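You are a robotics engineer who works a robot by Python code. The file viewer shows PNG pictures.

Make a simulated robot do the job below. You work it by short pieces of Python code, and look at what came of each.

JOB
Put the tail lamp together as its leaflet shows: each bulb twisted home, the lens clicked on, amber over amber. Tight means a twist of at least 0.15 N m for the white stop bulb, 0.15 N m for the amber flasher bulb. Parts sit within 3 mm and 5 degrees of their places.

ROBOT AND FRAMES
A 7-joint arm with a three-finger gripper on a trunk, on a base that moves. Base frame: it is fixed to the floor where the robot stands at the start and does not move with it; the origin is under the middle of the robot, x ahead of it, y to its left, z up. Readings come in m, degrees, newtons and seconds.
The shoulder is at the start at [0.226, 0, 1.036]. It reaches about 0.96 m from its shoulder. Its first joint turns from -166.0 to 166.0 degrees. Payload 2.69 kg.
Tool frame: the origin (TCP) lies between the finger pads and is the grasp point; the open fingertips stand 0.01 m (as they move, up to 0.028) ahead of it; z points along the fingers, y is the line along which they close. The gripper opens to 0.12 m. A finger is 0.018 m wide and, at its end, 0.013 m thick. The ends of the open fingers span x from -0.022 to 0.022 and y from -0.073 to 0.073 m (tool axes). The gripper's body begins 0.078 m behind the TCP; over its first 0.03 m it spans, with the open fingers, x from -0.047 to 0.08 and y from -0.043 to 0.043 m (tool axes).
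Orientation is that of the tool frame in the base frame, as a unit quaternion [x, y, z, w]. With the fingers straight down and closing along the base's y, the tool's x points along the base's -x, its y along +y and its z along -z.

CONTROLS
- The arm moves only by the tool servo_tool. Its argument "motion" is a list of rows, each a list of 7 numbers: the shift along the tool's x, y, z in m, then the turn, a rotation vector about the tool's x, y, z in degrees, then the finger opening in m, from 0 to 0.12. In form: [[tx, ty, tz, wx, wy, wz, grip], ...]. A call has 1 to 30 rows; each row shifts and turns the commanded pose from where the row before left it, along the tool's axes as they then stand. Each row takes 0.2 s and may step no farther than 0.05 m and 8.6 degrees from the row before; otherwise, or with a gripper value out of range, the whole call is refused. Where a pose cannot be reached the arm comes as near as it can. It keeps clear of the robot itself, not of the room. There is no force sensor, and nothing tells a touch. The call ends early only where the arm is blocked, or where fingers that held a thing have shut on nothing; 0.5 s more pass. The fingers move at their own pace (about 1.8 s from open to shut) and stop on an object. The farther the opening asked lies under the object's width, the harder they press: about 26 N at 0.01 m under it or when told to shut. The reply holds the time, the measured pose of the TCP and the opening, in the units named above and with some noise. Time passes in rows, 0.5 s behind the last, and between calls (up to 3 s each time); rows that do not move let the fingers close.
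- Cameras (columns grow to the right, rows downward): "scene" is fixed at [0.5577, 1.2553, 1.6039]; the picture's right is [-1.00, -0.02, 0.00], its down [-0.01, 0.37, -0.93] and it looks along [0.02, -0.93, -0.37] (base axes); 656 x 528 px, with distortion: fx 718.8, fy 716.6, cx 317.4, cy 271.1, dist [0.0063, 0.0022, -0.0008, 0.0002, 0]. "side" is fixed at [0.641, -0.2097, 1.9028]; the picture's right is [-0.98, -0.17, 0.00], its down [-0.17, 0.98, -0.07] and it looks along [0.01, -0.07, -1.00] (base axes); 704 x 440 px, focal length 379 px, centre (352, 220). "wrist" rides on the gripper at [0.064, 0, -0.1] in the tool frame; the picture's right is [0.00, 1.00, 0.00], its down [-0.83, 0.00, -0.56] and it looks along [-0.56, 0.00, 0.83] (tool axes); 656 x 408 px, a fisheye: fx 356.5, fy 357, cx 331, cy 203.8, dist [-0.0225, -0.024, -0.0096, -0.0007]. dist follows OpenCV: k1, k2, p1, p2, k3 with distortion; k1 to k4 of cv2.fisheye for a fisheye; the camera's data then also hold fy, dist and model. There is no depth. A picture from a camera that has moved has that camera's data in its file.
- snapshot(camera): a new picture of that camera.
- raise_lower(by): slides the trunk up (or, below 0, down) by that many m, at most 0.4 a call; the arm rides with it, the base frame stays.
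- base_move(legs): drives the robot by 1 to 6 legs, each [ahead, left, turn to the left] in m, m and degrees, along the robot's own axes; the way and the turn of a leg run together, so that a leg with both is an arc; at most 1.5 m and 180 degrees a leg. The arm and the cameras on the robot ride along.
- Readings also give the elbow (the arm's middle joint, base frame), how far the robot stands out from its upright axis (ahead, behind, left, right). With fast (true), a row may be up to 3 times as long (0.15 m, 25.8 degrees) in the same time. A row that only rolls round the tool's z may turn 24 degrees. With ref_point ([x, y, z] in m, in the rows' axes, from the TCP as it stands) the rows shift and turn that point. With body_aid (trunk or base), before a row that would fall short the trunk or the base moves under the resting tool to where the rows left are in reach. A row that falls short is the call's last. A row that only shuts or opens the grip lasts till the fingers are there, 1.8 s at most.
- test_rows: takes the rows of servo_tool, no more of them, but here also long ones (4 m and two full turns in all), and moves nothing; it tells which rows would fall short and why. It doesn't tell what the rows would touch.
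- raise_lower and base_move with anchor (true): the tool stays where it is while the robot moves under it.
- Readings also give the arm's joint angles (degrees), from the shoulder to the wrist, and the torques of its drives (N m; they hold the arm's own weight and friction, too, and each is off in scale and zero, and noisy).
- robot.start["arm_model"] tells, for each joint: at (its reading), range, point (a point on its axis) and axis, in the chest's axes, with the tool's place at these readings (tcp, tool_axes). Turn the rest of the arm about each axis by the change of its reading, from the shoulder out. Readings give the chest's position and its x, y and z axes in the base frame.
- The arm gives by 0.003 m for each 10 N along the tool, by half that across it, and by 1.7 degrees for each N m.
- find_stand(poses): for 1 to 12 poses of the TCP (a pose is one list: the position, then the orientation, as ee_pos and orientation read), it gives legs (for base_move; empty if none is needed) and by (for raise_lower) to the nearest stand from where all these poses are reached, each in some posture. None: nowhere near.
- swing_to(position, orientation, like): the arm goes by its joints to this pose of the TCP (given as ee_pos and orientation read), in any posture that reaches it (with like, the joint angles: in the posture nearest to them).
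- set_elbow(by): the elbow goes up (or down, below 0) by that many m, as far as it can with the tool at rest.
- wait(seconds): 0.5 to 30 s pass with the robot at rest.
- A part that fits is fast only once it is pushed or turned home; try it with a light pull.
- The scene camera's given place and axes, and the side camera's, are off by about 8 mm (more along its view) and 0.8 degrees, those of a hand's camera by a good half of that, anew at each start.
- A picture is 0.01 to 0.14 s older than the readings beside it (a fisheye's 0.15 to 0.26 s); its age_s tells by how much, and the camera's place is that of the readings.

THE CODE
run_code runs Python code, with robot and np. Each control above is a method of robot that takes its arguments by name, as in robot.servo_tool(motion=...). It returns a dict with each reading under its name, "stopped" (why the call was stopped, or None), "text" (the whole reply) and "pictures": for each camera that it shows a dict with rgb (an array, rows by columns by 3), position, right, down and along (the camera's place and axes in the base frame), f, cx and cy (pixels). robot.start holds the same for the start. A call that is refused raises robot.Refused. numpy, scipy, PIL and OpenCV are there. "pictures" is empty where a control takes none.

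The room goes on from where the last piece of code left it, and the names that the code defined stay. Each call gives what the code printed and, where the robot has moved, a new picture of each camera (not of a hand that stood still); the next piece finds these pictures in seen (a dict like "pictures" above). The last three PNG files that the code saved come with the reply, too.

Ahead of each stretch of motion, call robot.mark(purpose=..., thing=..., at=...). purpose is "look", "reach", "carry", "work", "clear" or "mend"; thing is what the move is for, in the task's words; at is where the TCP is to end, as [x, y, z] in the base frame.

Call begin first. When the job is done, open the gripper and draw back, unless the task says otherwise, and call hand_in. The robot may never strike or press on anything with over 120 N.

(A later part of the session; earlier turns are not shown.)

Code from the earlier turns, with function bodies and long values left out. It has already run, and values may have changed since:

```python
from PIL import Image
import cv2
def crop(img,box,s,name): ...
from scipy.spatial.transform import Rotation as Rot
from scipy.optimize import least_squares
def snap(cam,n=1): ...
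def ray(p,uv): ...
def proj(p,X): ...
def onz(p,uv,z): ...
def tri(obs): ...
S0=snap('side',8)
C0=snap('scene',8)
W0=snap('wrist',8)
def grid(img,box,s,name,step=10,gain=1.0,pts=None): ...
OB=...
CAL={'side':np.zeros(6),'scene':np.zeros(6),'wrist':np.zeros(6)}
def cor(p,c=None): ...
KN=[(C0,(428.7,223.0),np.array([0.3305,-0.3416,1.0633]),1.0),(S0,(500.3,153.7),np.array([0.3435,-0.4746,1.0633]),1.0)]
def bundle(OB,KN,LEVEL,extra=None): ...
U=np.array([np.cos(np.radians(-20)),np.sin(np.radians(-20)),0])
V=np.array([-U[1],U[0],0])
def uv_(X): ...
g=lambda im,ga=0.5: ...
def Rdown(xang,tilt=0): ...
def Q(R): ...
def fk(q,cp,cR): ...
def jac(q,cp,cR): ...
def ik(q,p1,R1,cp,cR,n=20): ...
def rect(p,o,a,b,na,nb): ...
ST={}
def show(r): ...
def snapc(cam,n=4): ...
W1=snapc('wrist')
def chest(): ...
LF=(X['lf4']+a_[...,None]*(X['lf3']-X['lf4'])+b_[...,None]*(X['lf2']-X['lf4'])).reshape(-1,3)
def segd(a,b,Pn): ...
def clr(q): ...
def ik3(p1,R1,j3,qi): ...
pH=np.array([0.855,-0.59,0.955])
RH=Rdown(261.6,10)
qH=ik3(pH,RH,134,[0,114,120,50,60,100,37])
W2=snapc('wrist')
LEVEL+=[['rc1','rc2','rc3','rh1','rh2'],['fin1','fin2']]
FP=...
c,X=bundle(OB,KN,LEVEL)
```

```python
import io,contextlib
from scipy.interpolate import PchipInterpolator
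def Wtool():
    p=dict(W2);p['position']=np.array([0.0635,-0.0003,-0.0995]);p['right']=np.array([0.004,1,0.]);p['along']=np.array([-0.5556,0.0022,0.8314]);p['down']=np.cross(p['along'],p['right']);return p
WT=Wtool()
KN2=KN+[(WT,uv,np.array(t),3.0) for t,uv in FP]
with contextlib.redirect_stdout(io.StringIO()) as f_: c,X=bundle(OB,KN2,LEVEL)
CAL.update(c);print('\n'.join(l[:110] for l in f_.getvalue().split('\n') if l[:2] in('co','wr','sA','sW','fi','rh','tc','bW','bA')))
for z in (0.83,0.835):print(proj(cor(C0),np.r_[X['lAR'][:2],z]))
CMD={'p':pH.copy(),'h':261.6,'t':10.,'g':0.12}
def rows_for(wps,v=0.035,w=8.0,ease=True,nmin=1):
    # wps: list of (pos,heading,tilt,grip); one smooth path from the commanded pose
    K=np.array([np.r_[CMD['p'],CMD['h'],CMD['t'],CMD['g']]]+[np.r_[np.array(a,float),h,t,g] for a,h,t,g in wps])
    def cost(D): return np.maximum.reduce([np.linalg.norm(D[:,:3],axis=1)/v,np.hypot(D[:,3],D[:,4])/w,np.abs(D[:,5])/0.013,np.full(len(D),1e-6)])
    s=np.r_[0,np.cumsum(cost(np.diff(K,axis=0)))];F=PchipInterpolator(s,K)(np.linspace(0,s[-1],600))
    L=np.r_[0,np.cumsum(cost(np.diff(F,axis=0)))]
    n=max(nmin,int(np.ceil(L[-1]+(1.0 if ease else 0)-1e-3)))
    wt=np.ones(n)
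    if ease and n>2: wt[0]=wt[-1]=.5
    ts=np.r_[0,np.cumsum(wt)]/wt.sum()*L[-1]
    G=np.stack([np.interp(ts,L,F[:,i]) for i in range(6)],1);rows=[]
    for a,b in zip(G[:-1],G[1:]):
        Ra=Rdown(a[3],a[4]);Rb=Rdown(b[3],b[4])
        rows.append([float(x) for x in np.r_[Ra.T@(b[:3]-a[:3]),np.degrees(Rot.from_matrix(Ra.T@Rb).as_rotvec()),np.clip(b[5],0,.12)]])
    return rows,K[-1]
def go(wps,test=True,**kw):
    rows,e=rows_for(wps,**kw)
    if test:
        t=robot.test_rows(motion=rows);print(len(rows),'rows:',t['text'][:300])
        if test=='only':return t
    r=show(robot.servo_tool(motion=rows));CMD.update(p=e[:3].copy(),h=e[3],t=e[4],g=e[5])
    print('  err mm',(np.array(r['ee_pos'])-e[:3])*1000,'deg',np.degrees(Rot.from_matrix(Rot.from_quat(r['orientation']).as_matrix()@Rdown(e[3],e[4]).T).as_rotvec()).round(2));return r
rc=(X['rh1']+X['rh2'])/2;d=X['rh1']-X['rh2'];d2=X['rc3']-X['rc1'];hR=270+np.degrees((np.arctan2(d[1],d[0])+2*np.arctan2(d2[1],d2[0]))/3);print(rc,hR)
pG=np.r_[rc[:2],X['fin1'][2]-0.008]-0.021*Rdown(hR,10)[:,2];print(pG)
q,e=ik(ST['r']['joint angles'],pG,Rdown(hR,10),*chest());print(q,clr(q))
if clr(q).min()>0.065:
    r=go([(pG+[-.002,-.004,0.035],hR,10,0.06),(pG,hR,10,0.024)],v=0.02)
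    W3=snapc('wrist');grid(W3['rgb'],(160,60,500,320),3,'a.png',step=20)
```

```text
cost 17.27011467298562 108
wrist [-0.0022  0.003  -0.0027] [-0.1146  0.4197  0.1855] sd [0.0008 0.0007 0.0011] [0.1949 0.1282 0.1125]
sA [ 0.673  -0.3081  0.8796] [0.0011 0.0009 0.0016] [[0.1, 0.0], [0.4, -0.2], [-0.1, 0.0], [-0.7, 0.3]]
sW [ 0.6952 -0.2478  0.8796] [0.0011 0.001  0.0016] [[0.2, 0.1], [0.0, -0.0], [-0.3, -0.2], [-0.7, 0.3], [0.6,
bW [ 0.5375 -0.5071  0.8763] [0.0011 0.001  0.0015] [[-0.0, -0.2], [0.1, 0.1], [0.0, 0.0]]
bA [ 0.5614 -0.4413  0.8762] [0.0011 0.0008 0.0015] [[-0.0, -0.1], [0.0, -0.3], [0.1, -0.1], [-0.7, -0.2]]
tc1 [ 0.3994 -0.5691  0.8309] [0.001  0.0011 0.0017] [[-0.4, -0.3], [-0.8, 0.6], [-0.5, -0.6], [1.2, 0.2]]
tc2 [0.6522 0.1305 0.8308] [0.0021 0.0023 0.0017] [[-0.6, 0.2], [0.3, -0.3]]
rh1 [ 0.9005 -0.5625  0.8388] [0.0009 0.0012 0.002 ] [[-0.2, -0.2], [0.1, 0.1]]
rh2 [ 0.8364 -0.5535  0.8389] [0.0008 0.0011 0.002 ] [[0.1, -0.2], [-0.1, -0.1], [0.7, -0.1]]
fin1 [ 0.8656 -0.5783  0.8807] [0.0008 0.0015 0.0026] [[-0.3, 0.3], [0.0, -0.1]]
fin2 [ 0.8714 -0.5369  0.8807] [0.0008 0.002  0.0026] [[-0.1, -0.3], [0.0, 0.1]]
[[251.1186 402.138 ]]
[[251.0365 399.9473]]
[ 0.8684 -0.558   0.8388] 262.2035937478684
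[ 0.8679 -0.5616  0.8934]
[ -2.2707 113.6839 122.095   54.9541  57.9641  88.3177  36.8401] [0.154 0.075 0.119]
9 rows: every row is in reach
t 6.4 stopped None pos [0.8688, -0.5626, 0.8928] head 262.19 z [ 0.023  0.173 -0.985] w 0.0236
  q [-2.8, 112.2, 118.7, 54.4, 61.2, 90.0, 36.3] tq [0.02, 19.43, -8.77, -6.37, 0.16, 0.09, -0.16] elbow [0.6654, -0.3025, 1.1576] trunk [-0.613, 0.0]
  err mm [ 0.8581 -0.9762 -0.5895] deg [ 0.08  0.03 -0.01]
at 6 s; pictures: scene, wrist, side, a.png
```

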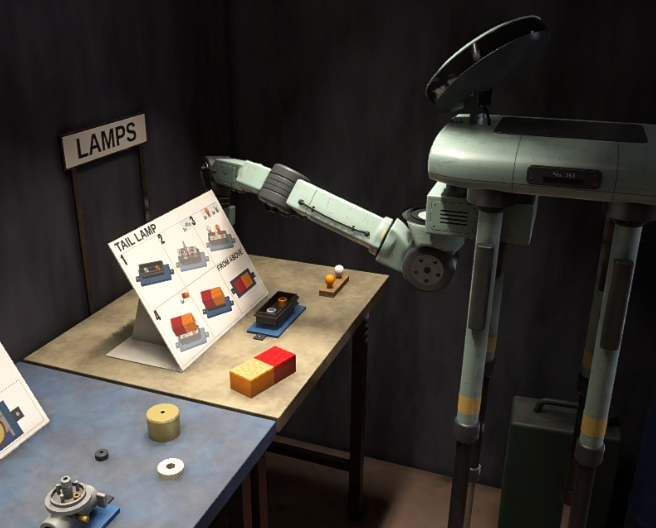

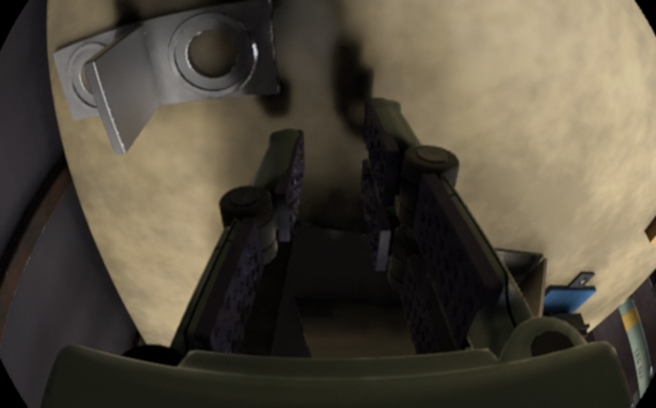

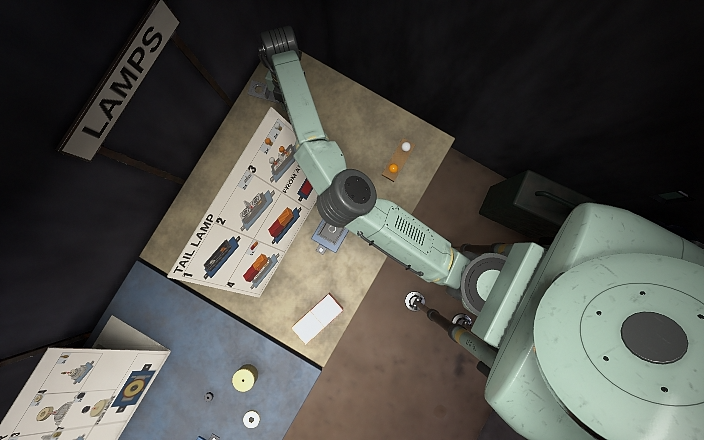

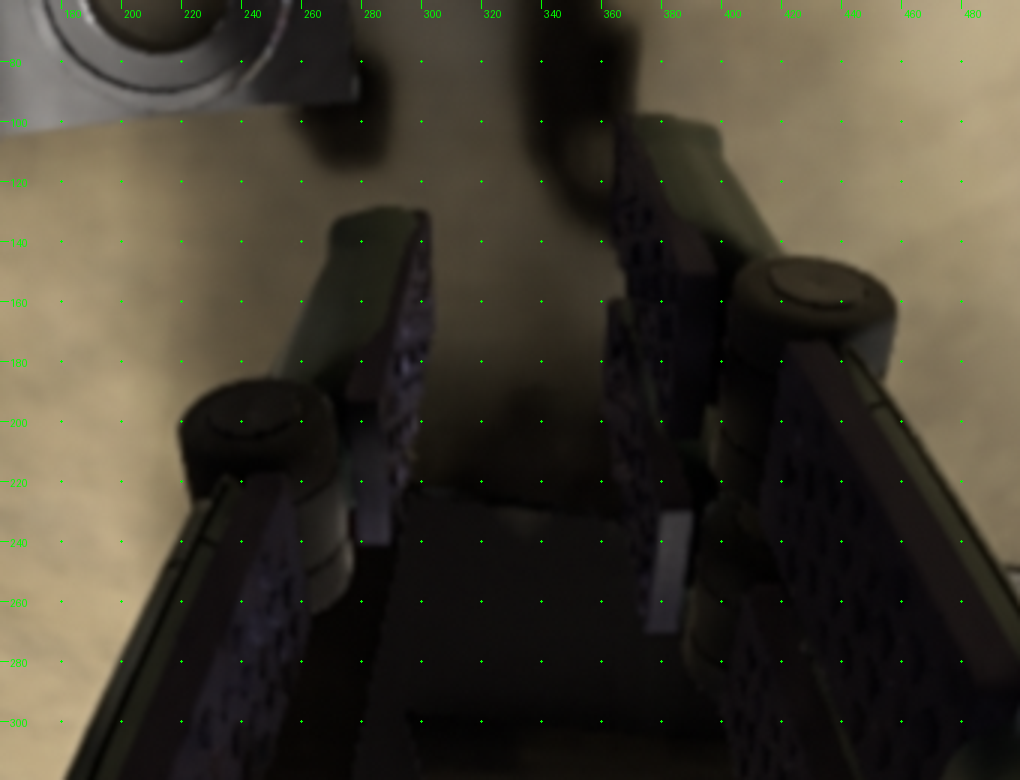

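```python
S3=snapc('side');C3=snapc('scene')
grid(W3['rgb'],(40,0,300,170),4,'a.png',step=20,gain=1.5)
grid(S3['rgb'],(230,60,330,140),10,'b.png',gain=1.5)
Image.fromarray(np.clip(np.abs(C3['fl']-C0['fl'])*3,0,255).astype(np.uint8)).save('c.png')
```

```text
at 6 s; pictures: a.png, b.png, c.png
```

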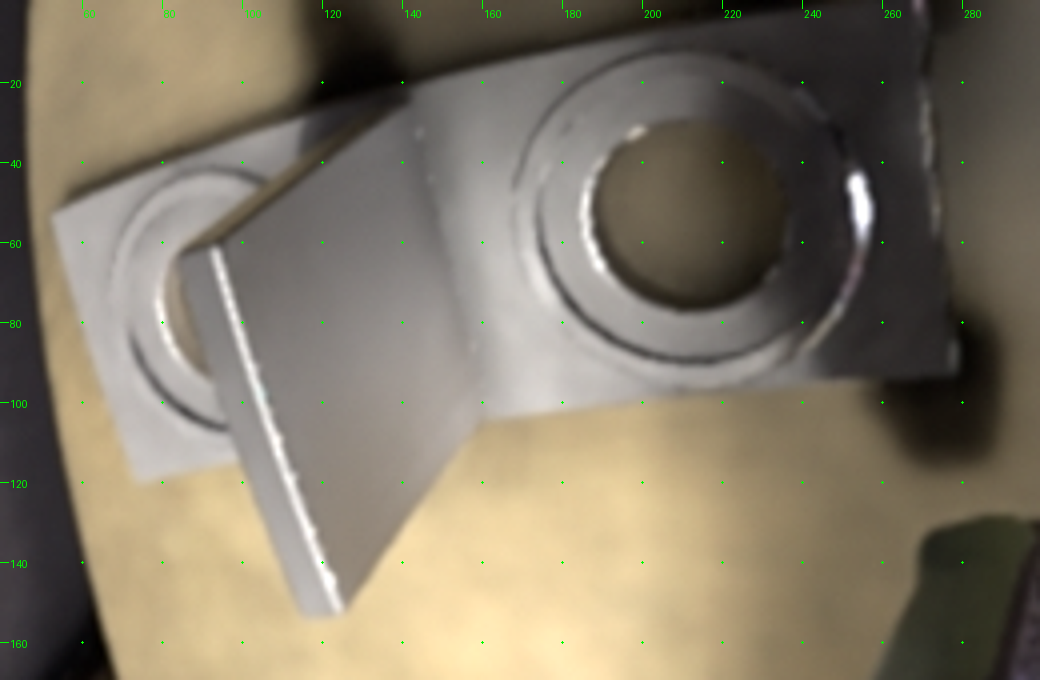

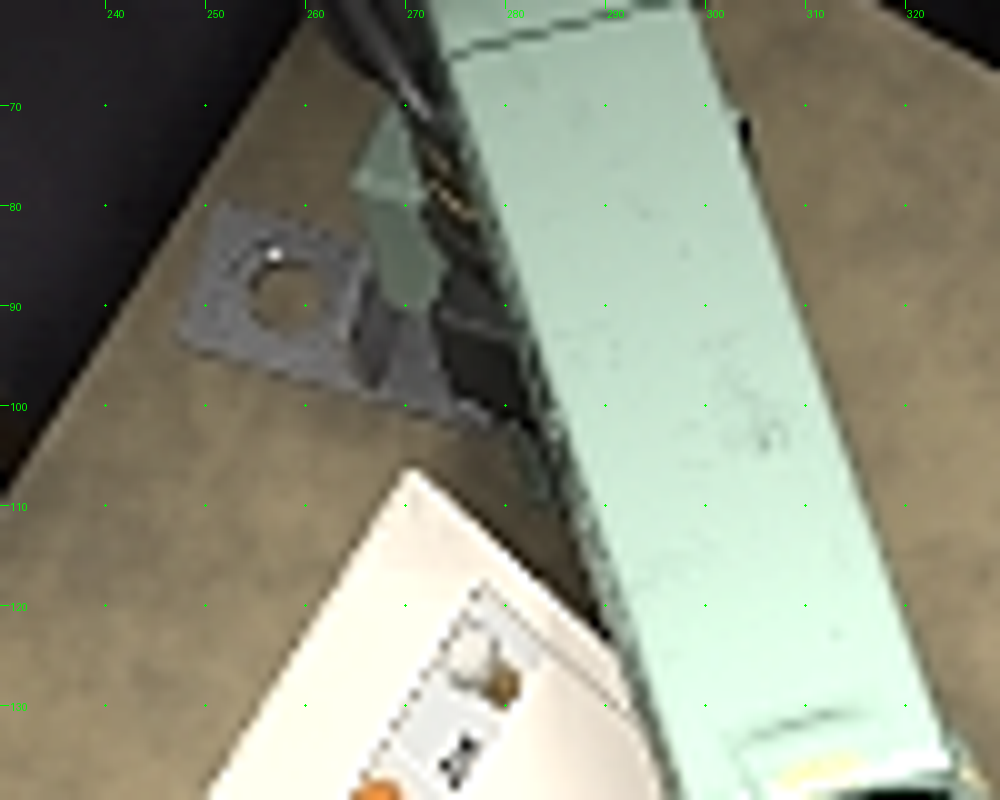

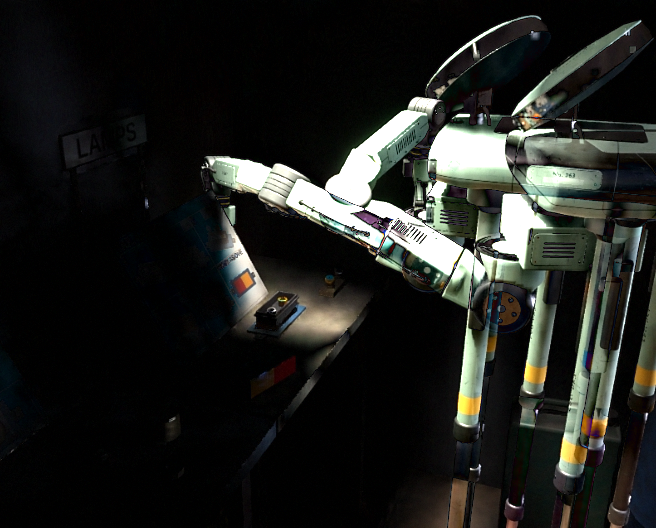

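```python
zp=X['rh1'][2];zf=X['fin1'][2]
pts={'nl':((52.5,52.5),zp),'fl':((73.3,120.5),zp),'fr':((279.5,93),zp),'h2':((211.5,53),zp),'fin1':((88.5,61.5),zf),'fin2':((120.3,153.3),zf)}
N={k:onz(cor(W3),*v) for k,v in pts.items()}
for k in N:print(k,N[k])
print('side h1',onz(cor(S3),(258.3,89),zp),'fl',onz(cor(S3),(246.8,93.3),zp),'nl',onz(cor(S3),(251.5,79),zp))
rc2=(N['nl']+N['fr'])/2;d=N['fl']-N['fr'];hR2=270+np.degrees(np.arctan2(d[1],d[0]));print(rc2,(N['fin1']+N['fin2'])/2,hR2,np.linalg.norm(d),uv_(rc2))
# fingertips in tool frame
for uv,y in [((365,97),.012),((302,130),-.012),((305,162),-.012),((362,159),.012)]:
    o,dd=ray(cor(WT),uv);print(o+dd*(0.028-o[2])/dd[2])
cp,cR=chest();qn=np.array(ST['r']['joint angles'])
def clr2(q,cp,cR):
    p,R,pts,_=fk(q,cp,cR);return np.round([segd(pts[3],pts[4],LF),segd(pts[4],pts[5],LF),segd(pts[5],p,LF)],3)
for du,dv in [(0.085,-0.04),(0.07,-0.08),(0.05,-0.1)]:
  for tl in (10,5):
    c2=cp+du*U+dv*V;pg=np.r_[rc2[:2],zf-0.008]-0.021*Rdown(hR2,tl)[:,2];q=qn;print(du,dv,tl)
    for nm,p,R in [('up',pg+[0,0,.04],Rdown(hR2,tl)),('g',pg,Rdown(hR2,tl)),('mid',[0.66,-0.48,0.97],Rdown(220,tl)),('hous',[0.685,-0.279,0.92],Rdown(160,tl)),('bA',[0.562,-0.443,0.89],Rdown(270))]:
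        q,e=ik(q,p,R,c2,cR);print('  ',nm,q.round(0),round(e,4),clr2(q,c2,cR))
```

```text
nl [ 1.0065 -0.6321  0.8388]
fl [ 1.012  -0.588   0.8388]
fr [ 0.8908 -0.575   0.8388]
h2 [ 0.9164 -0.6004  0.8388]
fin1 [ 0.9471 -0.6241  0.8807]
fin2 [ 0.9516 -0.5831  0.8807]
side h1 [ 0.9788 -0.6051  0.8388] fl [ 1.0087 -0.5867  0.8388] nl [ 1.0038 -0.6306  0.8388]
[ 0.9487 -0.6036  0.8388] [ 0.9494 -0.6036  0.8807] 263.8902680944837 0.1218260584871179 [ 1.0979 -0.2427  0.8388]
[0.0233 0.0117 0.028 ]
[ 0.0094 -0.0127  0.028 ]
[-0.0049 -0.0119  0.028 ]
[-0.0035  0.0117  0.028 ]
0.085 -0.04 10
   up [ -5. 115. 117.  52.  60.  94.  38.] 0.0 [0.101 0.082 0.178]
   g [ -5. 112. 119.  55.  61.  90.  36.] 0.0 [0.08  0.055 0.184]
   mid [-44. 123.  74. 129.  61.  89.  35.] 0.0 [0.271 0.246 0.121]
   hous [-97. 110.  68. 147.  69.  77. 126.] 0.0239 [0.404 0.26  0.106]
   bA [-51. 124.  76. 147.  61.  68. -25.] 0.0292 [0.293 0.267 0.159]
0.085 -0.04 5
   up [ -9. 115. 114.  57.  59.  89.  37.] 0.0 [0.106 0.082 0.166]
   g [-10. 113. 116.  59.  60.  85.  36.] 0.0 [0.086 0.054 0.169]
   mid [-47. 123.  74. 129.  58.  85.  38.] 0.0 [0.274 0.237 0.121]
   hous [-93. 110.  69. 145.  66.  82. 127.] 0.0 [0.385 0.247 0.111]
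   bA [-51. 124.  76. 147.  61.  68. -25.] 0.0292 [0.293 0.267 0.159]
0.07 -0.08 10
   up [ -8. 114. 118.  51.  61.  93.  42.] 0.0 [0.106 0.085 0.178]
   g [ -8. 112. 119.  53.  61.  89.  41.] 0.0 [0.087 0.06  0.184]
   mid [-52. 123.  74. 130.  61.  88.  42.] 0.0 [0.296 0.252 0.121]
   hous [-101.  111.   71.  144.   70.   76.  136.] 0.0 [0.431 0.263 0.111]
   bA [-61. 123.  75. 147.  60.  68. -15.] 0.0395 [0.326 0.266 0.155]
0.07 -0.08 5
   up [-12. 115. 115.  55.  59.  90.  42.] 0.0 [0.111 0.082 0.166]
   g [-12. 113. 117.  57.  60.  86.  41.] 0.0 [0.092 0.054 0.169]
   mid [-54. 123.  74. 129.  58.  85.  45.] 0.0 [0.299 0.241 0.121]
   hous [-97. 111.  72. 141.  67.  81. 136.] 0.0 [0.41  0.247 0.111]
   bA [-61. 123.  75. 147.  60.  68. -15.] 0.0395 [0.326 0.266 0.155]
0.05 -0.1 10
   up [ -6. 112. 119.  43.  61.  95.  48.] 0.0 [0.109 0.088 0.178]
   g [ -7. 110. 120.  46.  62.  91.  46.] 0.0 [0.091 0.065 0.184]
   mid [-54. 123.  75. 128.  63.  87.  47.] 0.0 [0.314 0.254 0.121]
   hous [-101.  113.   74.  140.   70.   74.  140.] 0.0 [0.445 0.263 0.111]
   bA [-65. 123.  77. 147.  61.  68.  -9.] 0.0112 [0.349 0.272 0.162]
0.05 -0.1 5
   up [-10. 113. 116.  47.  59.  91.  47.] 0.0 [0.113 0.081 0.166]
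   g [-11. 111. 118.  50.  60.  87.  46.] 0.0 [0.096 0.055 0.169]
   mid [-57. 123.  75. 127.  59.  85.  50.] 0.0 [0.316 0.241 0.121]
   hous [-97. 112.  75. 137.  68.  79. 140.] 0.0 [0.423 0.247 0.111]
   bA [-65. 123.  77. 147.  61.  69.  -9.] 0.0112 [0.348 0.272 0.162]
at 6 s; pictures: none, as the robot has not moved
```

```python
hR2=263.6
pG=np.array([0.9488,-0.6036,zf-0.008])-0.021*Rdown(hR2,10)[:,2]
robot.mark(purpose='reach',thing='reflector',at=[float(x) for x in pG])
r=show(robot.base_move(legs=[[0.065,-0.05,-12]],anchor=True));print(r['robot x, y, heading'],r['chest position'])
q,e=ik(r['joint angles'],pG+[0,0,.035],Rdown(hR2,10),*chest());print(q,e,clr(q))
q,e=ik(q,pG,Rdown(hR2,10),*chest());print(q,e,clr(q))
W4=snapc('wrist')
```

```text
t 8.8 stopped None pos [0.8676, -0.5619, 0.8927] head 262.24 z [ 0.028  0.17  -0.985] w 0.0236
  q [-35.0, 121.9, 116.5, 81.9, 58.7, 80.7, 33.1] tq [1.11, 15.81, -10.09, -7.32, 0.02, 0.29, -0.05] elbow [0.6786, -0.304, 1.2139] trunk [-0.613, 0.0]
[0.1676, -0.1825, -30.0] [0.2755, -0.2473, 1.0353]
[-17.638  114.8769 125.799   45.9019  55.0829  91.6294  48.0686] 2.103224415739291e-07 [0.115 0.092 0.179]
[-18.3434 113.1178 126.758   48.6965  55.5653  87.9861  46.5577] 2.910550640306711e-06 [0.099 0.072 0.184]
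at 9 s; pictures: scene, wrist, side
```

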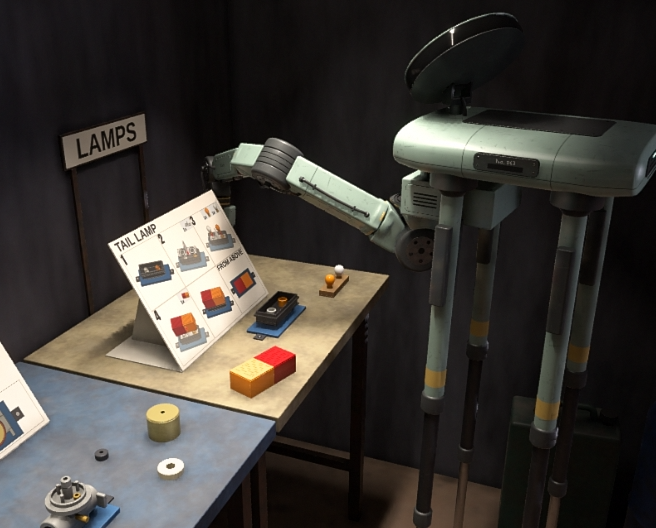

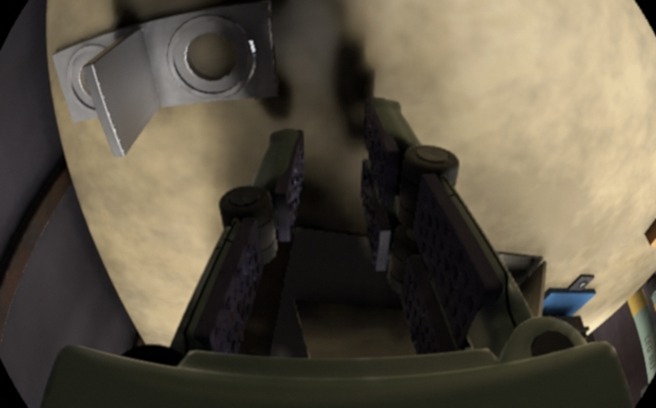

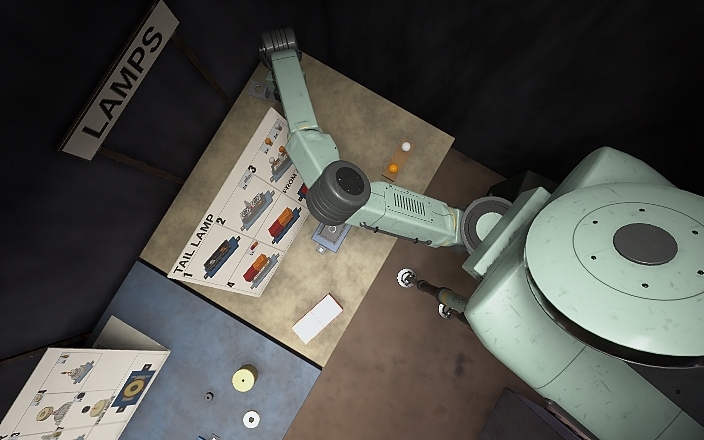

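```python
p0=CMD['p']
r=go([(p0*.7+pG*.3+[0,0,.032],262.7,10,0.028),(p0*.04+pG*.96+[0,0,.032],hR2,10,0.028),(pG+[0,0,.02],hR2,10,0.028),(pG,hR2,10,0.028)],v=0.018)
print(clr(r['joint angles']))
W5=snapc('wrist');grid(W5['rgb'],(160,0,500,260),3,'a.png',step=20,gain=1.4)
```

```text
9 rows: every row is in reach
t 10.9 stopped None pos [0.9462, -0.6074, 0.8946] head 263.4 z [ 0.022  0.169 -0.985] w 0.028
  q [-22.8, 106.7, 108.4, 50.2, 72.4, 94.4, 42.6] tq [-0.06, 19.45, -8.88, -4.79, 0.21, 0.09, -0.16] elbow [0.7045, -0.3741, 1.1301] trunk [-0.613, 0.0]
  err mm [-2.1935 -0.1761  1.2105] deg [-0.18 -0.14 -0.2 ]
[0.079 0.049 0.182]
at 11 s; pictures: scene, wrist, side, a.png
```

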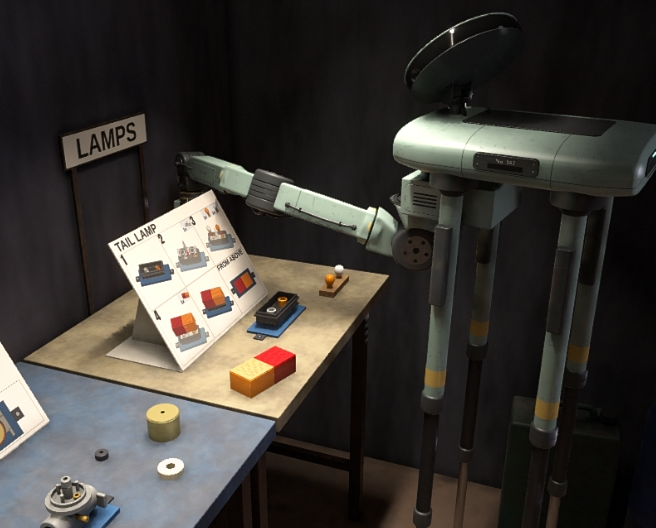

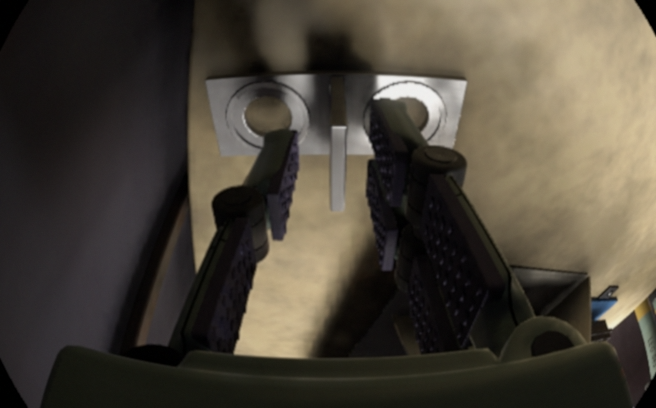

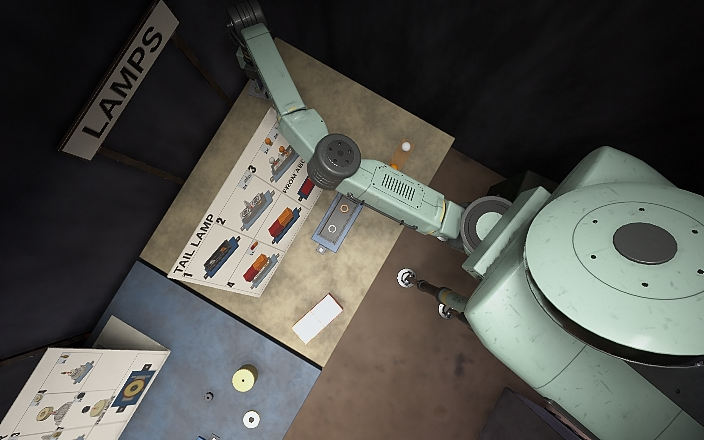

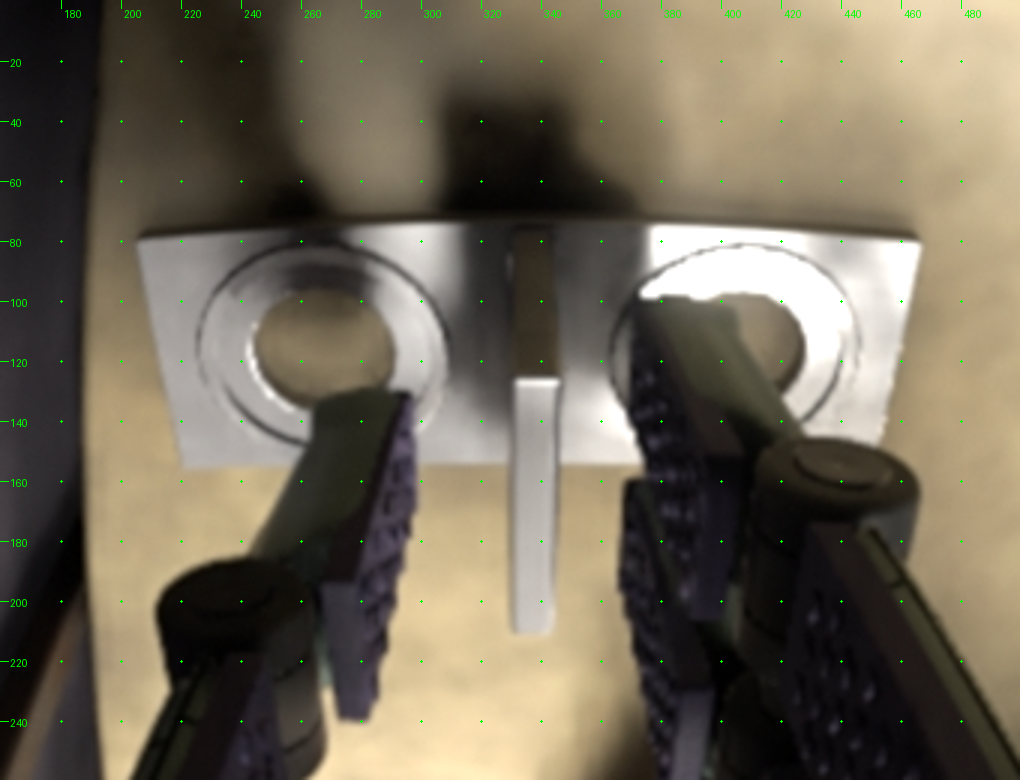

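```python
for uv,z in [((205,79.5),zp),((466.5,80),zp),((220.7,155.3),zp),((338.3,126),zf),((336.8,210.5),zf),((338,75.5),zp)]: print(onz(cor(W5),uv,z))
C5=snapc('scene')
a=cv2.cvtColor(C0['rgb'],cv2.COLOR_RGB2GRAY).astype(np.float32)[225:300,105:180];b=cv2.cvtColor(C5['rgb'],cv2.COLOR_RGB2GRAY).astype(np.float32)[225:300,105:180]
print('leaflet shift',cv2.phaseCorrelate(a,b))
r=show(robot.servo_tool(motion=[[0,0.0013,0,0,0,0,0.016],[0,0,0,0,0,0,0.0]]))
CMD.update(p=np.array(r['ee_pos']),g=0.0)
W6=snapc('wrist');grid(W6['rgb'],(190,50,480,230),4,'a.png',step=20,gain=1.4)
```

```text
[ 1.0039 -0.6315  0.8388]
[ 0.8848 -0.6187  0.8388]
[ 1.0085 -0.5882  0.8388]
[ 0.9446 -0.6232  0.8807]
[ 0.949  -0.5831  0.8807]
[ 0.9438 -0.624   0.8388]
leaflet shift ((0.5114418528043387, 0.5022208138694921), 0.9939862325456408)
t 11.8 stopped None pos [0.9456, -0.6075, 0.8934] head 263.39 z [ 0.024  0.168 -0.986] w 0.0059
  q [-23.0, 106.7, 108.3, 50.7, 72.4, 94.3, 42.3] tq [0.37, 19.7, -9.19, -5.16, 0.17, 0.19, -0.09] elbow [0.7022, -0.3734, 1.1301] trunk [-0.613, 0.0]
at 12 s; pictures: scene, wrist, side, a.png
```

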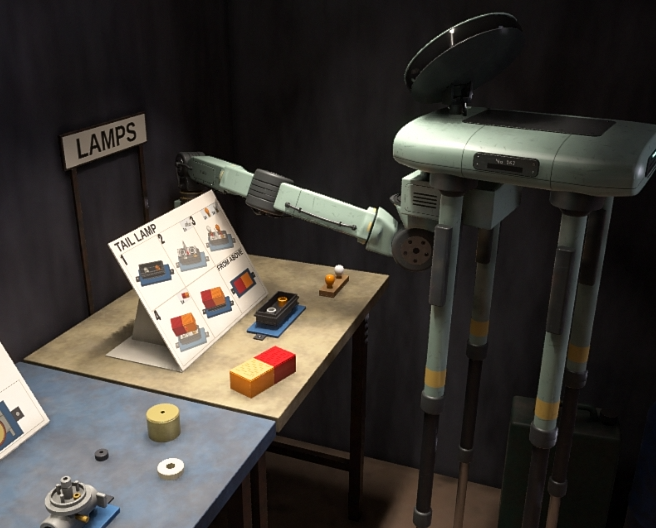

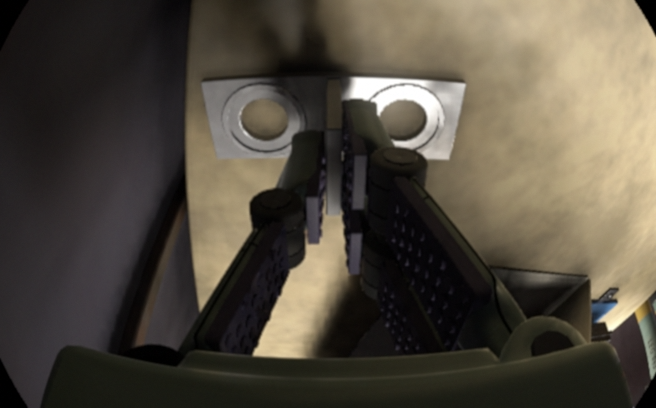

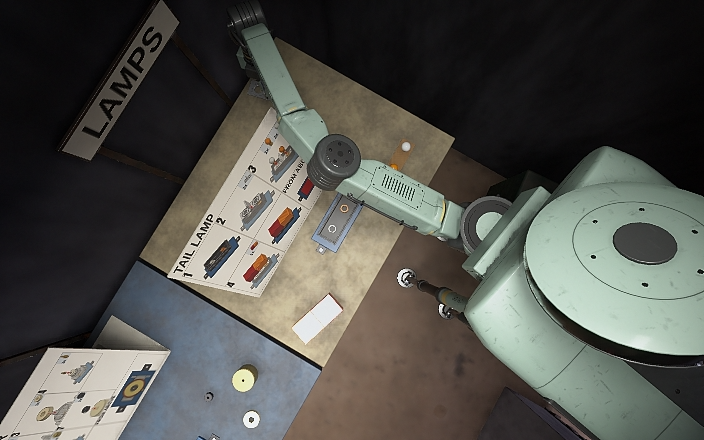

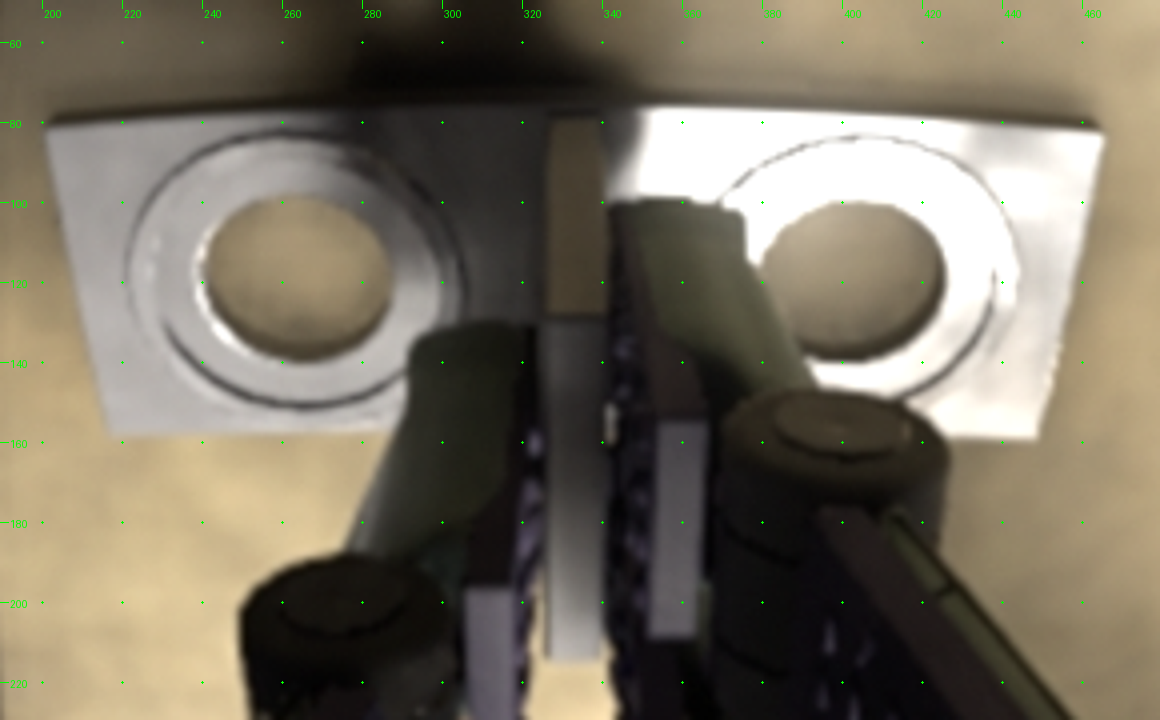

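```python
def xy(u,v,z): return u*U+v*V+np.array([0,0,z])
RC=np.array([onz(cor(W6),uv,zp) for uv in [(200.8,81.5),(465.8,82.8),(449,159.3),(216.3,158.5)]]);print(RC,RC.mean(0))
CMD['h']=263.4
robot.mark(purpose='carry',thing='reflector',at=[0.681,-0.277,0.915])
r=go([(xy(1.092,-0.255,0.95),263.4,10,0),(xy(1.03,-0.275,1.0),255,10,0),(xy(0.84,-0.255,1.0),215,10,0)],v=0.035)
print(clr(r['joint angles']))
if r['stopped'] is None and r['width']>0.004:
    r=show(robot.base_move(legs=[[-0.145,0.035,0]]));print(r['robot x, y, heading'],uv_(np.array(r['ee_pos'])))
W7=snapc('wrist')
```

```text
[[ 1.0056 -0.6321  0.8388]
 [ 0.8855 -0.6186  0.8388]
 [ 0.8901 -0.5744  0.8388]
 [ 1.0109 -0.5881  0.8388]] [ 0.948  -0.6033  0.8388]
11 rows: every row is in reach
t 14.5 stopped None pos [0.7025, -0.5258, 0.9993] head 215.18 z [ 0.148  0.101 -0.984] w 0.0059
  q [-54.8, 112.7, 72.3, 116.2, 69.8, 101.3, 49.8] tq [1.06, 11.1, -11.92, -5.65, 0.18, 0.12, -0.08] elbow [0.6732, -0.1889, 1.1844] trunk [-0.613, 0.0]
  err mm [ 0.3733  1.1185 -0.7   ] deg [ 0.07 -0.34  0.18]
[0.242 0.222 0.119]
t 16.3 stopped None pos [0.5941, -0.4225, 0.9992] head 215.16 z [ 0.145  0.102 -0.984] w 0.0059
  q [-54.7, 112.7, 72.3, 116.1, 69.8, 101.3, 49.8] tq [0.62, 11.37, -11.75, -5.8, 0.09, 0.28, -0.08] elbow [0.5676, -0.0885, 1.1852] trunk [-0.613, 0.0]
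[0.0593, -0.0803, -29.8] [ 0.7028 -0.1938  0.9992]
at 16 s; pictures: scene, wrist, side
```

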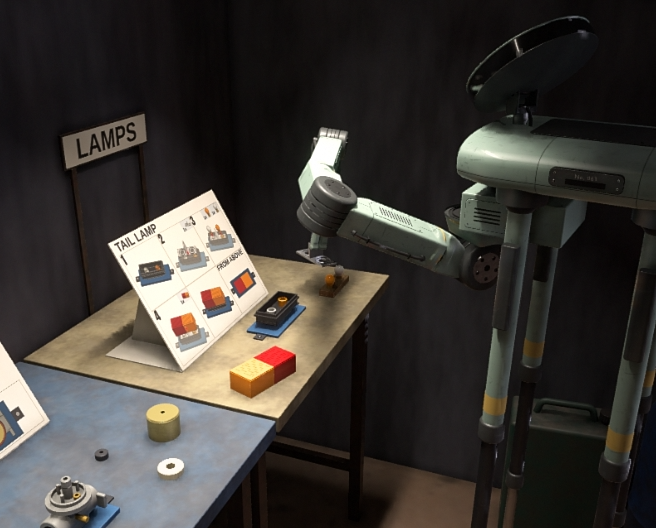

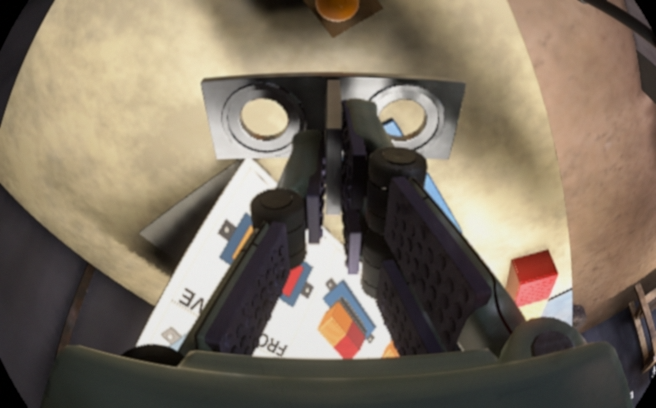

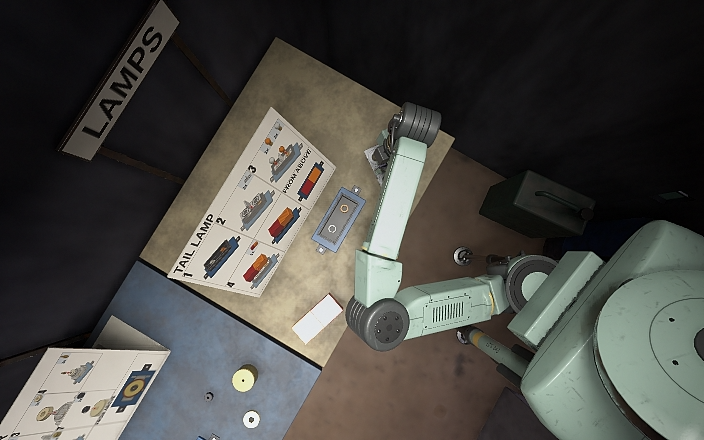

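```python
WS=[W1,W2,W3,W4,W5,W6,W7]
def camR(W): return np.stack([W['right'],W['down'],W['along']],1)
def mount():
    off=np.array([W['Ree'].T@(W['position']-W['ee']) for W in WS]);Rm=Rot.from_matrix([W['Ree'].T@camR(W) for W in WS])
    return off,Rm
off,Rm=mount();print(off,off.mean(0));print(np.degrees((Rm*Rm.mean().inv()).as_rotvec()),Rm.mean().as_matrix())
OFF=np.array([0.0635,0,-0.0997]);RM=Rm.mean().as_matrix()
CMD.update(p=np.array(r['ee_pos']),h=215.15)
hc=(X['sA']+X['sW'])/2
r=go([(np.r_[(hc-0.0042*U)[:2],1.003],159.9,10,0)],v=0.035)
W8=snapc('wrist');WS.append(W8);grid(W8['rgb'],(190,0,480,180),4,'a.png',step=20,gain=1.4)
```

```text
[[ 0.0635 -0.0013 -0.0995]
 [ 0.0633 -0.0003 -0.0993]
 [ 0.064   0.0005 -0.099 ]
 [ 0.0639 -0.0002 -0.0999]
 [ 0.0637 -0.0015 -0.0984]
 [ 0.0644 -0.0022 -0.0982]
 [ 0.0648 -0.0002 -0.0991]] [ 0.0639 -0.0008 -0.0991]
[[ 0.0589  0.115  -0.0481]
 [-0.0233  0.0294  0.0538]
 [ 0.0389 -0.0505  0.1046]
 [-0.1525  0.0278  0.0107]
 [ 0.0655 -0.0772 -0.0617]
 [-0.0007 -0.1829 -0.0718]
 [ 0.0131  0.1383  0.0126]] [[ 0.0042 -0.8308 -0.5565]
 [ 1.      0.0036  0.0022]
 [ 0.0001 -0.5565  0.8308]]
8 rows: every row is in reach
t 18.9 stopped None pos [0.6813, -0.2776, 1.0031] head 160.14 z [ 0.167 -0.053 -0.985] w 0.0059
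  q [-79.8, 102.1, 65.9, 116.2, 76.1, 99.4, 129.7] tq [0.31, 12.28, -12.59, -4.16, 0.28, -0.36, -0.13] elbow [0.5063, 0.0525, 1.1254] trunk [-0.613, 0.0]
  err mm [ 1.1575 -1.093   0.1   ] deg [ 0.32 -0.19  0.24]
at 19 s; pictures: scene, wrist, side, a.png
```

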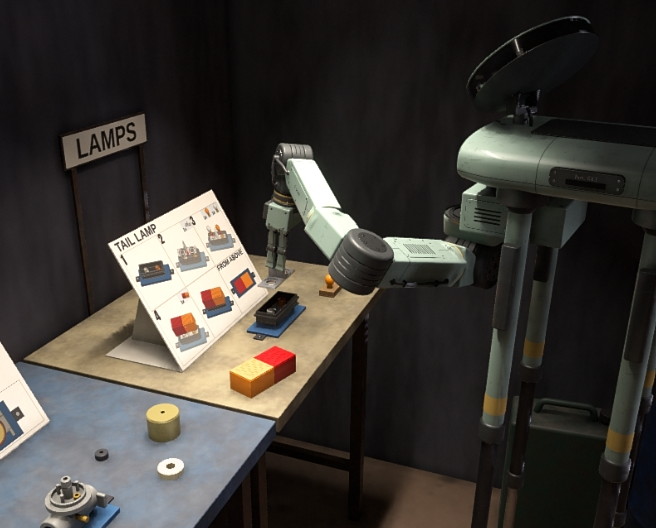

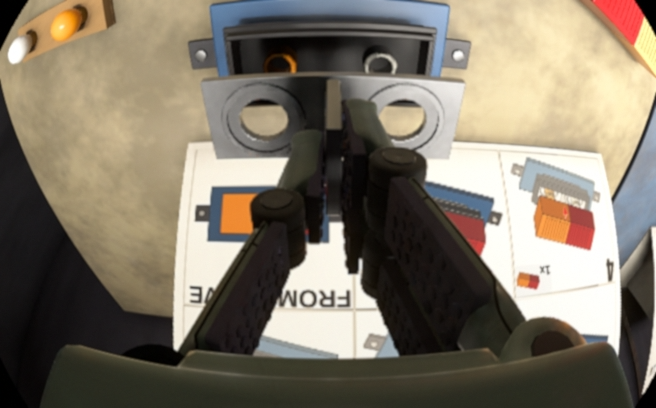

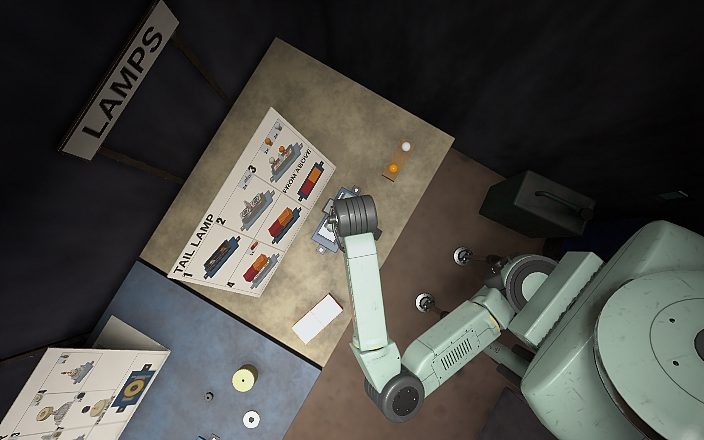

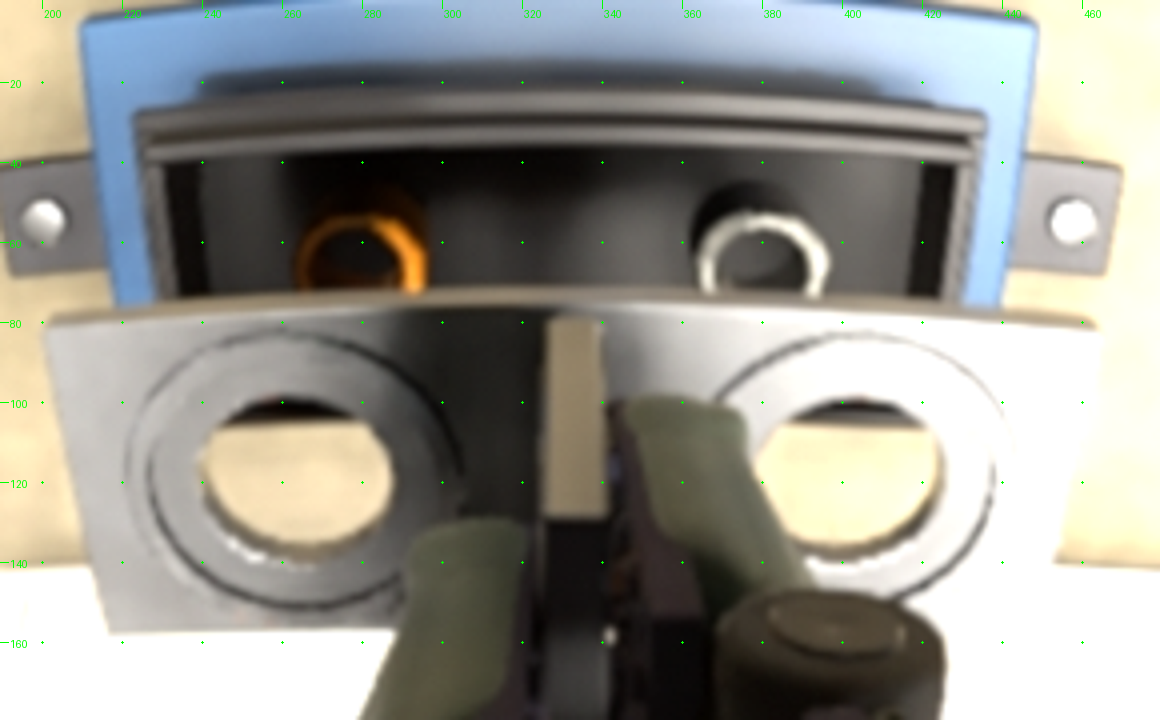

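```python
def proj(p,X):
    X=np.atleast_2d(X)-p['position'];a=X@p['right'];b=X@p['down'];c=X@p['along']
    if p.get('model')=='fisheye':
        rr=np.hypot(a,b)+1e-12;th=np.arctan2(rr,c);k=p['dist'];t2=th*th;td=th*(1+t2*(k[0]+t2*(k[1]+t2*(k[2]+t2*k[3]))));x=a/rr*td;y=b/rr*td
    else:
        x=a/c;y=b/c
        if 'dist' in p:
            k=p['dist'];r2=x*x+y*y;s=1+k[0]*r2+k[1]*r2*r2;x,y=x*s+2*k[2]*x*y+k[3]*(r2+2*x*x),y*s+k[2]*(r2+2*y*y)+2*k[3]*x*y
    return np.stack([p['f']*x+p['cx'],p.get('fy',p['f'])*y+p['cy']],1)
def bundle(OB,KN,LEVEL,only=None):
    names=list(OB); X0=np.array([tri([(cor(o[0]),o[1]) for o in OB[n]])[0] for n in names])
    ws={id(o[0]):o[0] for n in names for o in OB[n] if o[0]['cam']=='wrist'};wi={k:i for i,k in enumerate(ws)};nw=len(ws)
    def unpack(x): return {'side':x[:6],'scene':x[6:12],'wrist':x[12:18]},x[18:18+6*nw].reshape(-1,6),dict(zip(names,x[18+6*nw:].reshape(-1,3)))
    def cams(c,dl):
        cache={}
        def cc(p):
            if id(p) not in cache: cache[id(p)]=cor(p,c[p['cam']]+(dl[wi[id(p)]] if id(p) in wi else 0))
            return cache[id(p)]
        return cc
    def f(x):
        c,dl,X=unpack(x); res=[]; cc=cams(c,dl)
        for n in names:
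            for o in OB[n]: res+=list((proj(cc(o[0]),X[n])[0]-o[1])/(o[2] if len(o)>2 else 0.35))
        for p,uv,Y,s in KN: res+=list((proj(cc(p),Y)[0]-uv)/s)
        for g in LEVEL:
            z=np.array([X[n][2] for n in g]); res+=list((z-z.mean())/0.0003)
        for k,s in (('side',1),('scene',1),('wrist',.55)):
            res+=list(c[k][:3]/(s*np.array([.006,.006,.01])))+list(c[k][3:]/(s*np.radians(.6)))
        res+=list((dl/np.r_[[.0005]*3,[np.radians(.07)]*3]).ravel())
        return np.array(res)
    s=least_squares(f,np.r_[CAL['side'],CAL['scene'],CAL['wrist'],np.zeros(6*nw),X0.ravel()],loss='soft_l1',f_scale=2,x_scale=0.01,max_nfev=15)
    c,dl,X=unpack(s.x); sd=np.sqrt(np.diag(np.linalg.inv(s.jac.T@s.jac)));cc=cams(c,dl)
    print('cost',s.cost,len(s.fun)-len(s.x));print('wrist',c['wrist'][:3],np.degrees(c['wrist'][3:]),sd[12:15],np.degrees(sd[15:18]))
    for i,n in enumerate(names):
        if only is None or n in only: print(n,X[n],sd[18+6*nw+3*i:][:3],[np.round(proj(cc(o[0]),X[n])[0]-o[1],1).tolist() for o in OB[n]])
    return c,X
for k,uv,s in [('sA',(279.5,66.5),.8),('sW',(380.3,66),.8),('scrA',(200,54.8),.6),('scrW',(457.8,54.8),.6),('blAR',(209.3,5),1),('blWR',(449.3,5.5),1),('lf1',(188,142.5),1.5),('lf2',(601,153),1.5),('bA',(65.5,26),2)]: OB[k].append((W8,uv,s))
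OB['lf1'].append((W7,(250.5,158),1.5))
KN2=KN+[(WT,uv,np.array(t),2.0) for t,uv in FP]+[(WT,(333.3,129),np.array([0.0178,0,0.0135]),np.array([.5,30]))]
c,X=bundle(OB,KN2,LEVEL,only=['sA','sW','scrA','scrW','blAR','blWR','bA','bW','rh1','rh2','fin1','tc1','lf1','lf2','lRL']);CAL.update(c)
zs=X['sA'][2];zp=X['rh1'][2]
RC=np.array([onz(cor(W6),uv,zp) for uv in [(200.8,81.5),(465.8,82.8),(449,159.3),(216.3,158.5)]])
def transfer(Pw,Wa,Wb): return Wb['position']+(Pw-Wa['position'])@camR(Wa)@camR(Wb).T
R8=transfer(RC,cor(W6),cor(W8));print('refl now',np.array([uv_(p) for p in R8]),uv_(R8.mean(0)))
for uv in [(279.5,66.5),(380.3,66),(230,41),(427.8,40.8),(225.3,36),(432.5,36.3)]: print(uv_(onz(cor(W8),uv,zs)))
for uv in [(200,54.8),(457.8,54.8)]: print(uv_(onz(cor(W8),uv,X['scrA'][2])))
print('rim',tri([(cor(W8),(225.3,36)),(cor(C0),(297.1,293.9))]),tri([(cor(W8),(432.5,36.3)),(cor(C0),(274.8,315.2))]))
print('ledge',tri([(cor(W8),(223,28)),(cor(C0),(298.5,296.4))]),tri([(cor(W8),(436.3,28.5)),(cor(C0),(275.3,318))]))
```

```text
cost 34.74708115467656 130
wrist [-0.0013  0.0027 -0.0022] [-0.3223  0.2063  0.2264] [0.0003 0.0005 0.0007] [0.1525 0.1149 0.1085]
sA [ 0.6743 -0.3091  0.8804] [0.0007 0.0006 0.0011] [[-0.1, 0.1], [0.3, -0.0], [0.0, 0.1], [-0.4, 0.4], [-0.3, 0.3]]
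sW [ 0.696  -0.249   0.8806] [0.0008 0.0006 0.0011] [[0.2, 0.2], [0.1, 0.1], [-0.1, -0.3], [-0.0, 0.2], [0.3, -0.2], [0.2, 0.8]]
scrA [ 0.6519 -0.3702  0.843 ] [0.0008 0.0007 0.0011] [[0.1, -0.3], [-0.2, 0.2], [0.4, -0.5]]
scrW [ 0.7187 -0.1878  0.843 ] [0.0009 0.0008 0.0011] [[0.1, -0.1], [-0.0, 0.0], [0.1, 0.1]]
blAR [ 0.6192 -0.3449  0.8437] [0.0008 0.0007 0.0011] [[-0.2, 0.3], [0.5, 0.1], [-0.3, 0.4], [0.3, -0.8]]
blWR [ 0.6771 -0.1866  0.8439] [0.0009 0.0008 0.0011] [[-0.1, -0.1], [-0.4, -0.0], [0.1, -0.3], [0.3, 0.6], [-0.4, -0.6]]
bW [ 0.5386 -0.508   0.8768] [0.0008 0.0007 0.0011] [[-0.1, -0.2], [0.2, 0.1], [0.1, 0.0]]
bA [ 0.5627 -0.4422  0.8767] [0.0008 0.0006 0.001 ] [[-0.2, -0.1], [-0.0, -0.2], [0.1, -0.1], [0.1, -0.6], [-1.4, -1.0]]
tc1 [ 0.4003 -0.569   0.8323] [0.0008 0.0009 0.0012] [[-0.3, -0.2], [-0.6, 0.3], [-0.1, -0.3], [0.9, -0.0]]
lRL [ 0.674  -0.0772  0.8798] [0.0011 0.0012 0.0012] [[0.1, -0.1], [-0.0, 0.1]]
lf1 [ 0.7186 -0.424   0.8426] [0.0009 0.0008 0.0013] [[0.3, -0.1], [0.1, 0.0], [0.3, 0.3], [0.1, -0.0], [-3.0, -1.3]]
lf2 [ 0.8608 -0.0293  0.8427] [0.0013 0.0013 0.0013] [[-0.0, -0.0], [-0.0, 0.1], [-1.4, -1.0]]
rh1 [ 0.8999 -0.5632  0.8409] [0.0008 0.0009 0.0014] [[0.0, -0.1], [0.1, 0.3]]
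rh2 [ 0.8366 -0.5541  0.8409] [0.0008 0.0009 0.0014] [[0.1, -0.2], [-0.1, 0.2], [0.5, -0.3]]
fin1 [ 0.8652 -0.5791  0.8822] [0.0008 0.0014 0.0023] [[-0.1, 0.4], [0.0, -0.1]]
refl now [[ 0.7164 -0.0866  0.9499]
 [ 0.7161  0.0323  0.9512]
 [ 0.7598  0.0327  0.9513]
 [ 0.7601 -0.0869  0.95  ]] [ 0.7381 -0.0271  0.9506]
[ 0.7396 -0.0599  0.8804]
[0.7392 0.0037 0.8804]
[ 0.7198 -0.09    0.8804]
[0.7196 0.0326 0.8804]
[ 0.7161 -0.0927  0.8804]
[0.7162 0.0353 0.8804]
[ 0.7401 -0.1257  0.843 ]
[0.7399 0.069  0.843 ]
rim (array([ 0.6402, -0.3309,  0.8834]), [0.0005, 0.0005]) (array([ 0.6841, -0.2124,  0.8835]), [0.0002, 0.0002])
ledge (array([ 0.6364, -0.3327,  0.8758]), [0.0001, 0.0001]) (array([ 0.682 , -0.2078,  0.8785]), [0.0008, 0.0008])
at 19 s; pictures: none, as the robot has not moved
```

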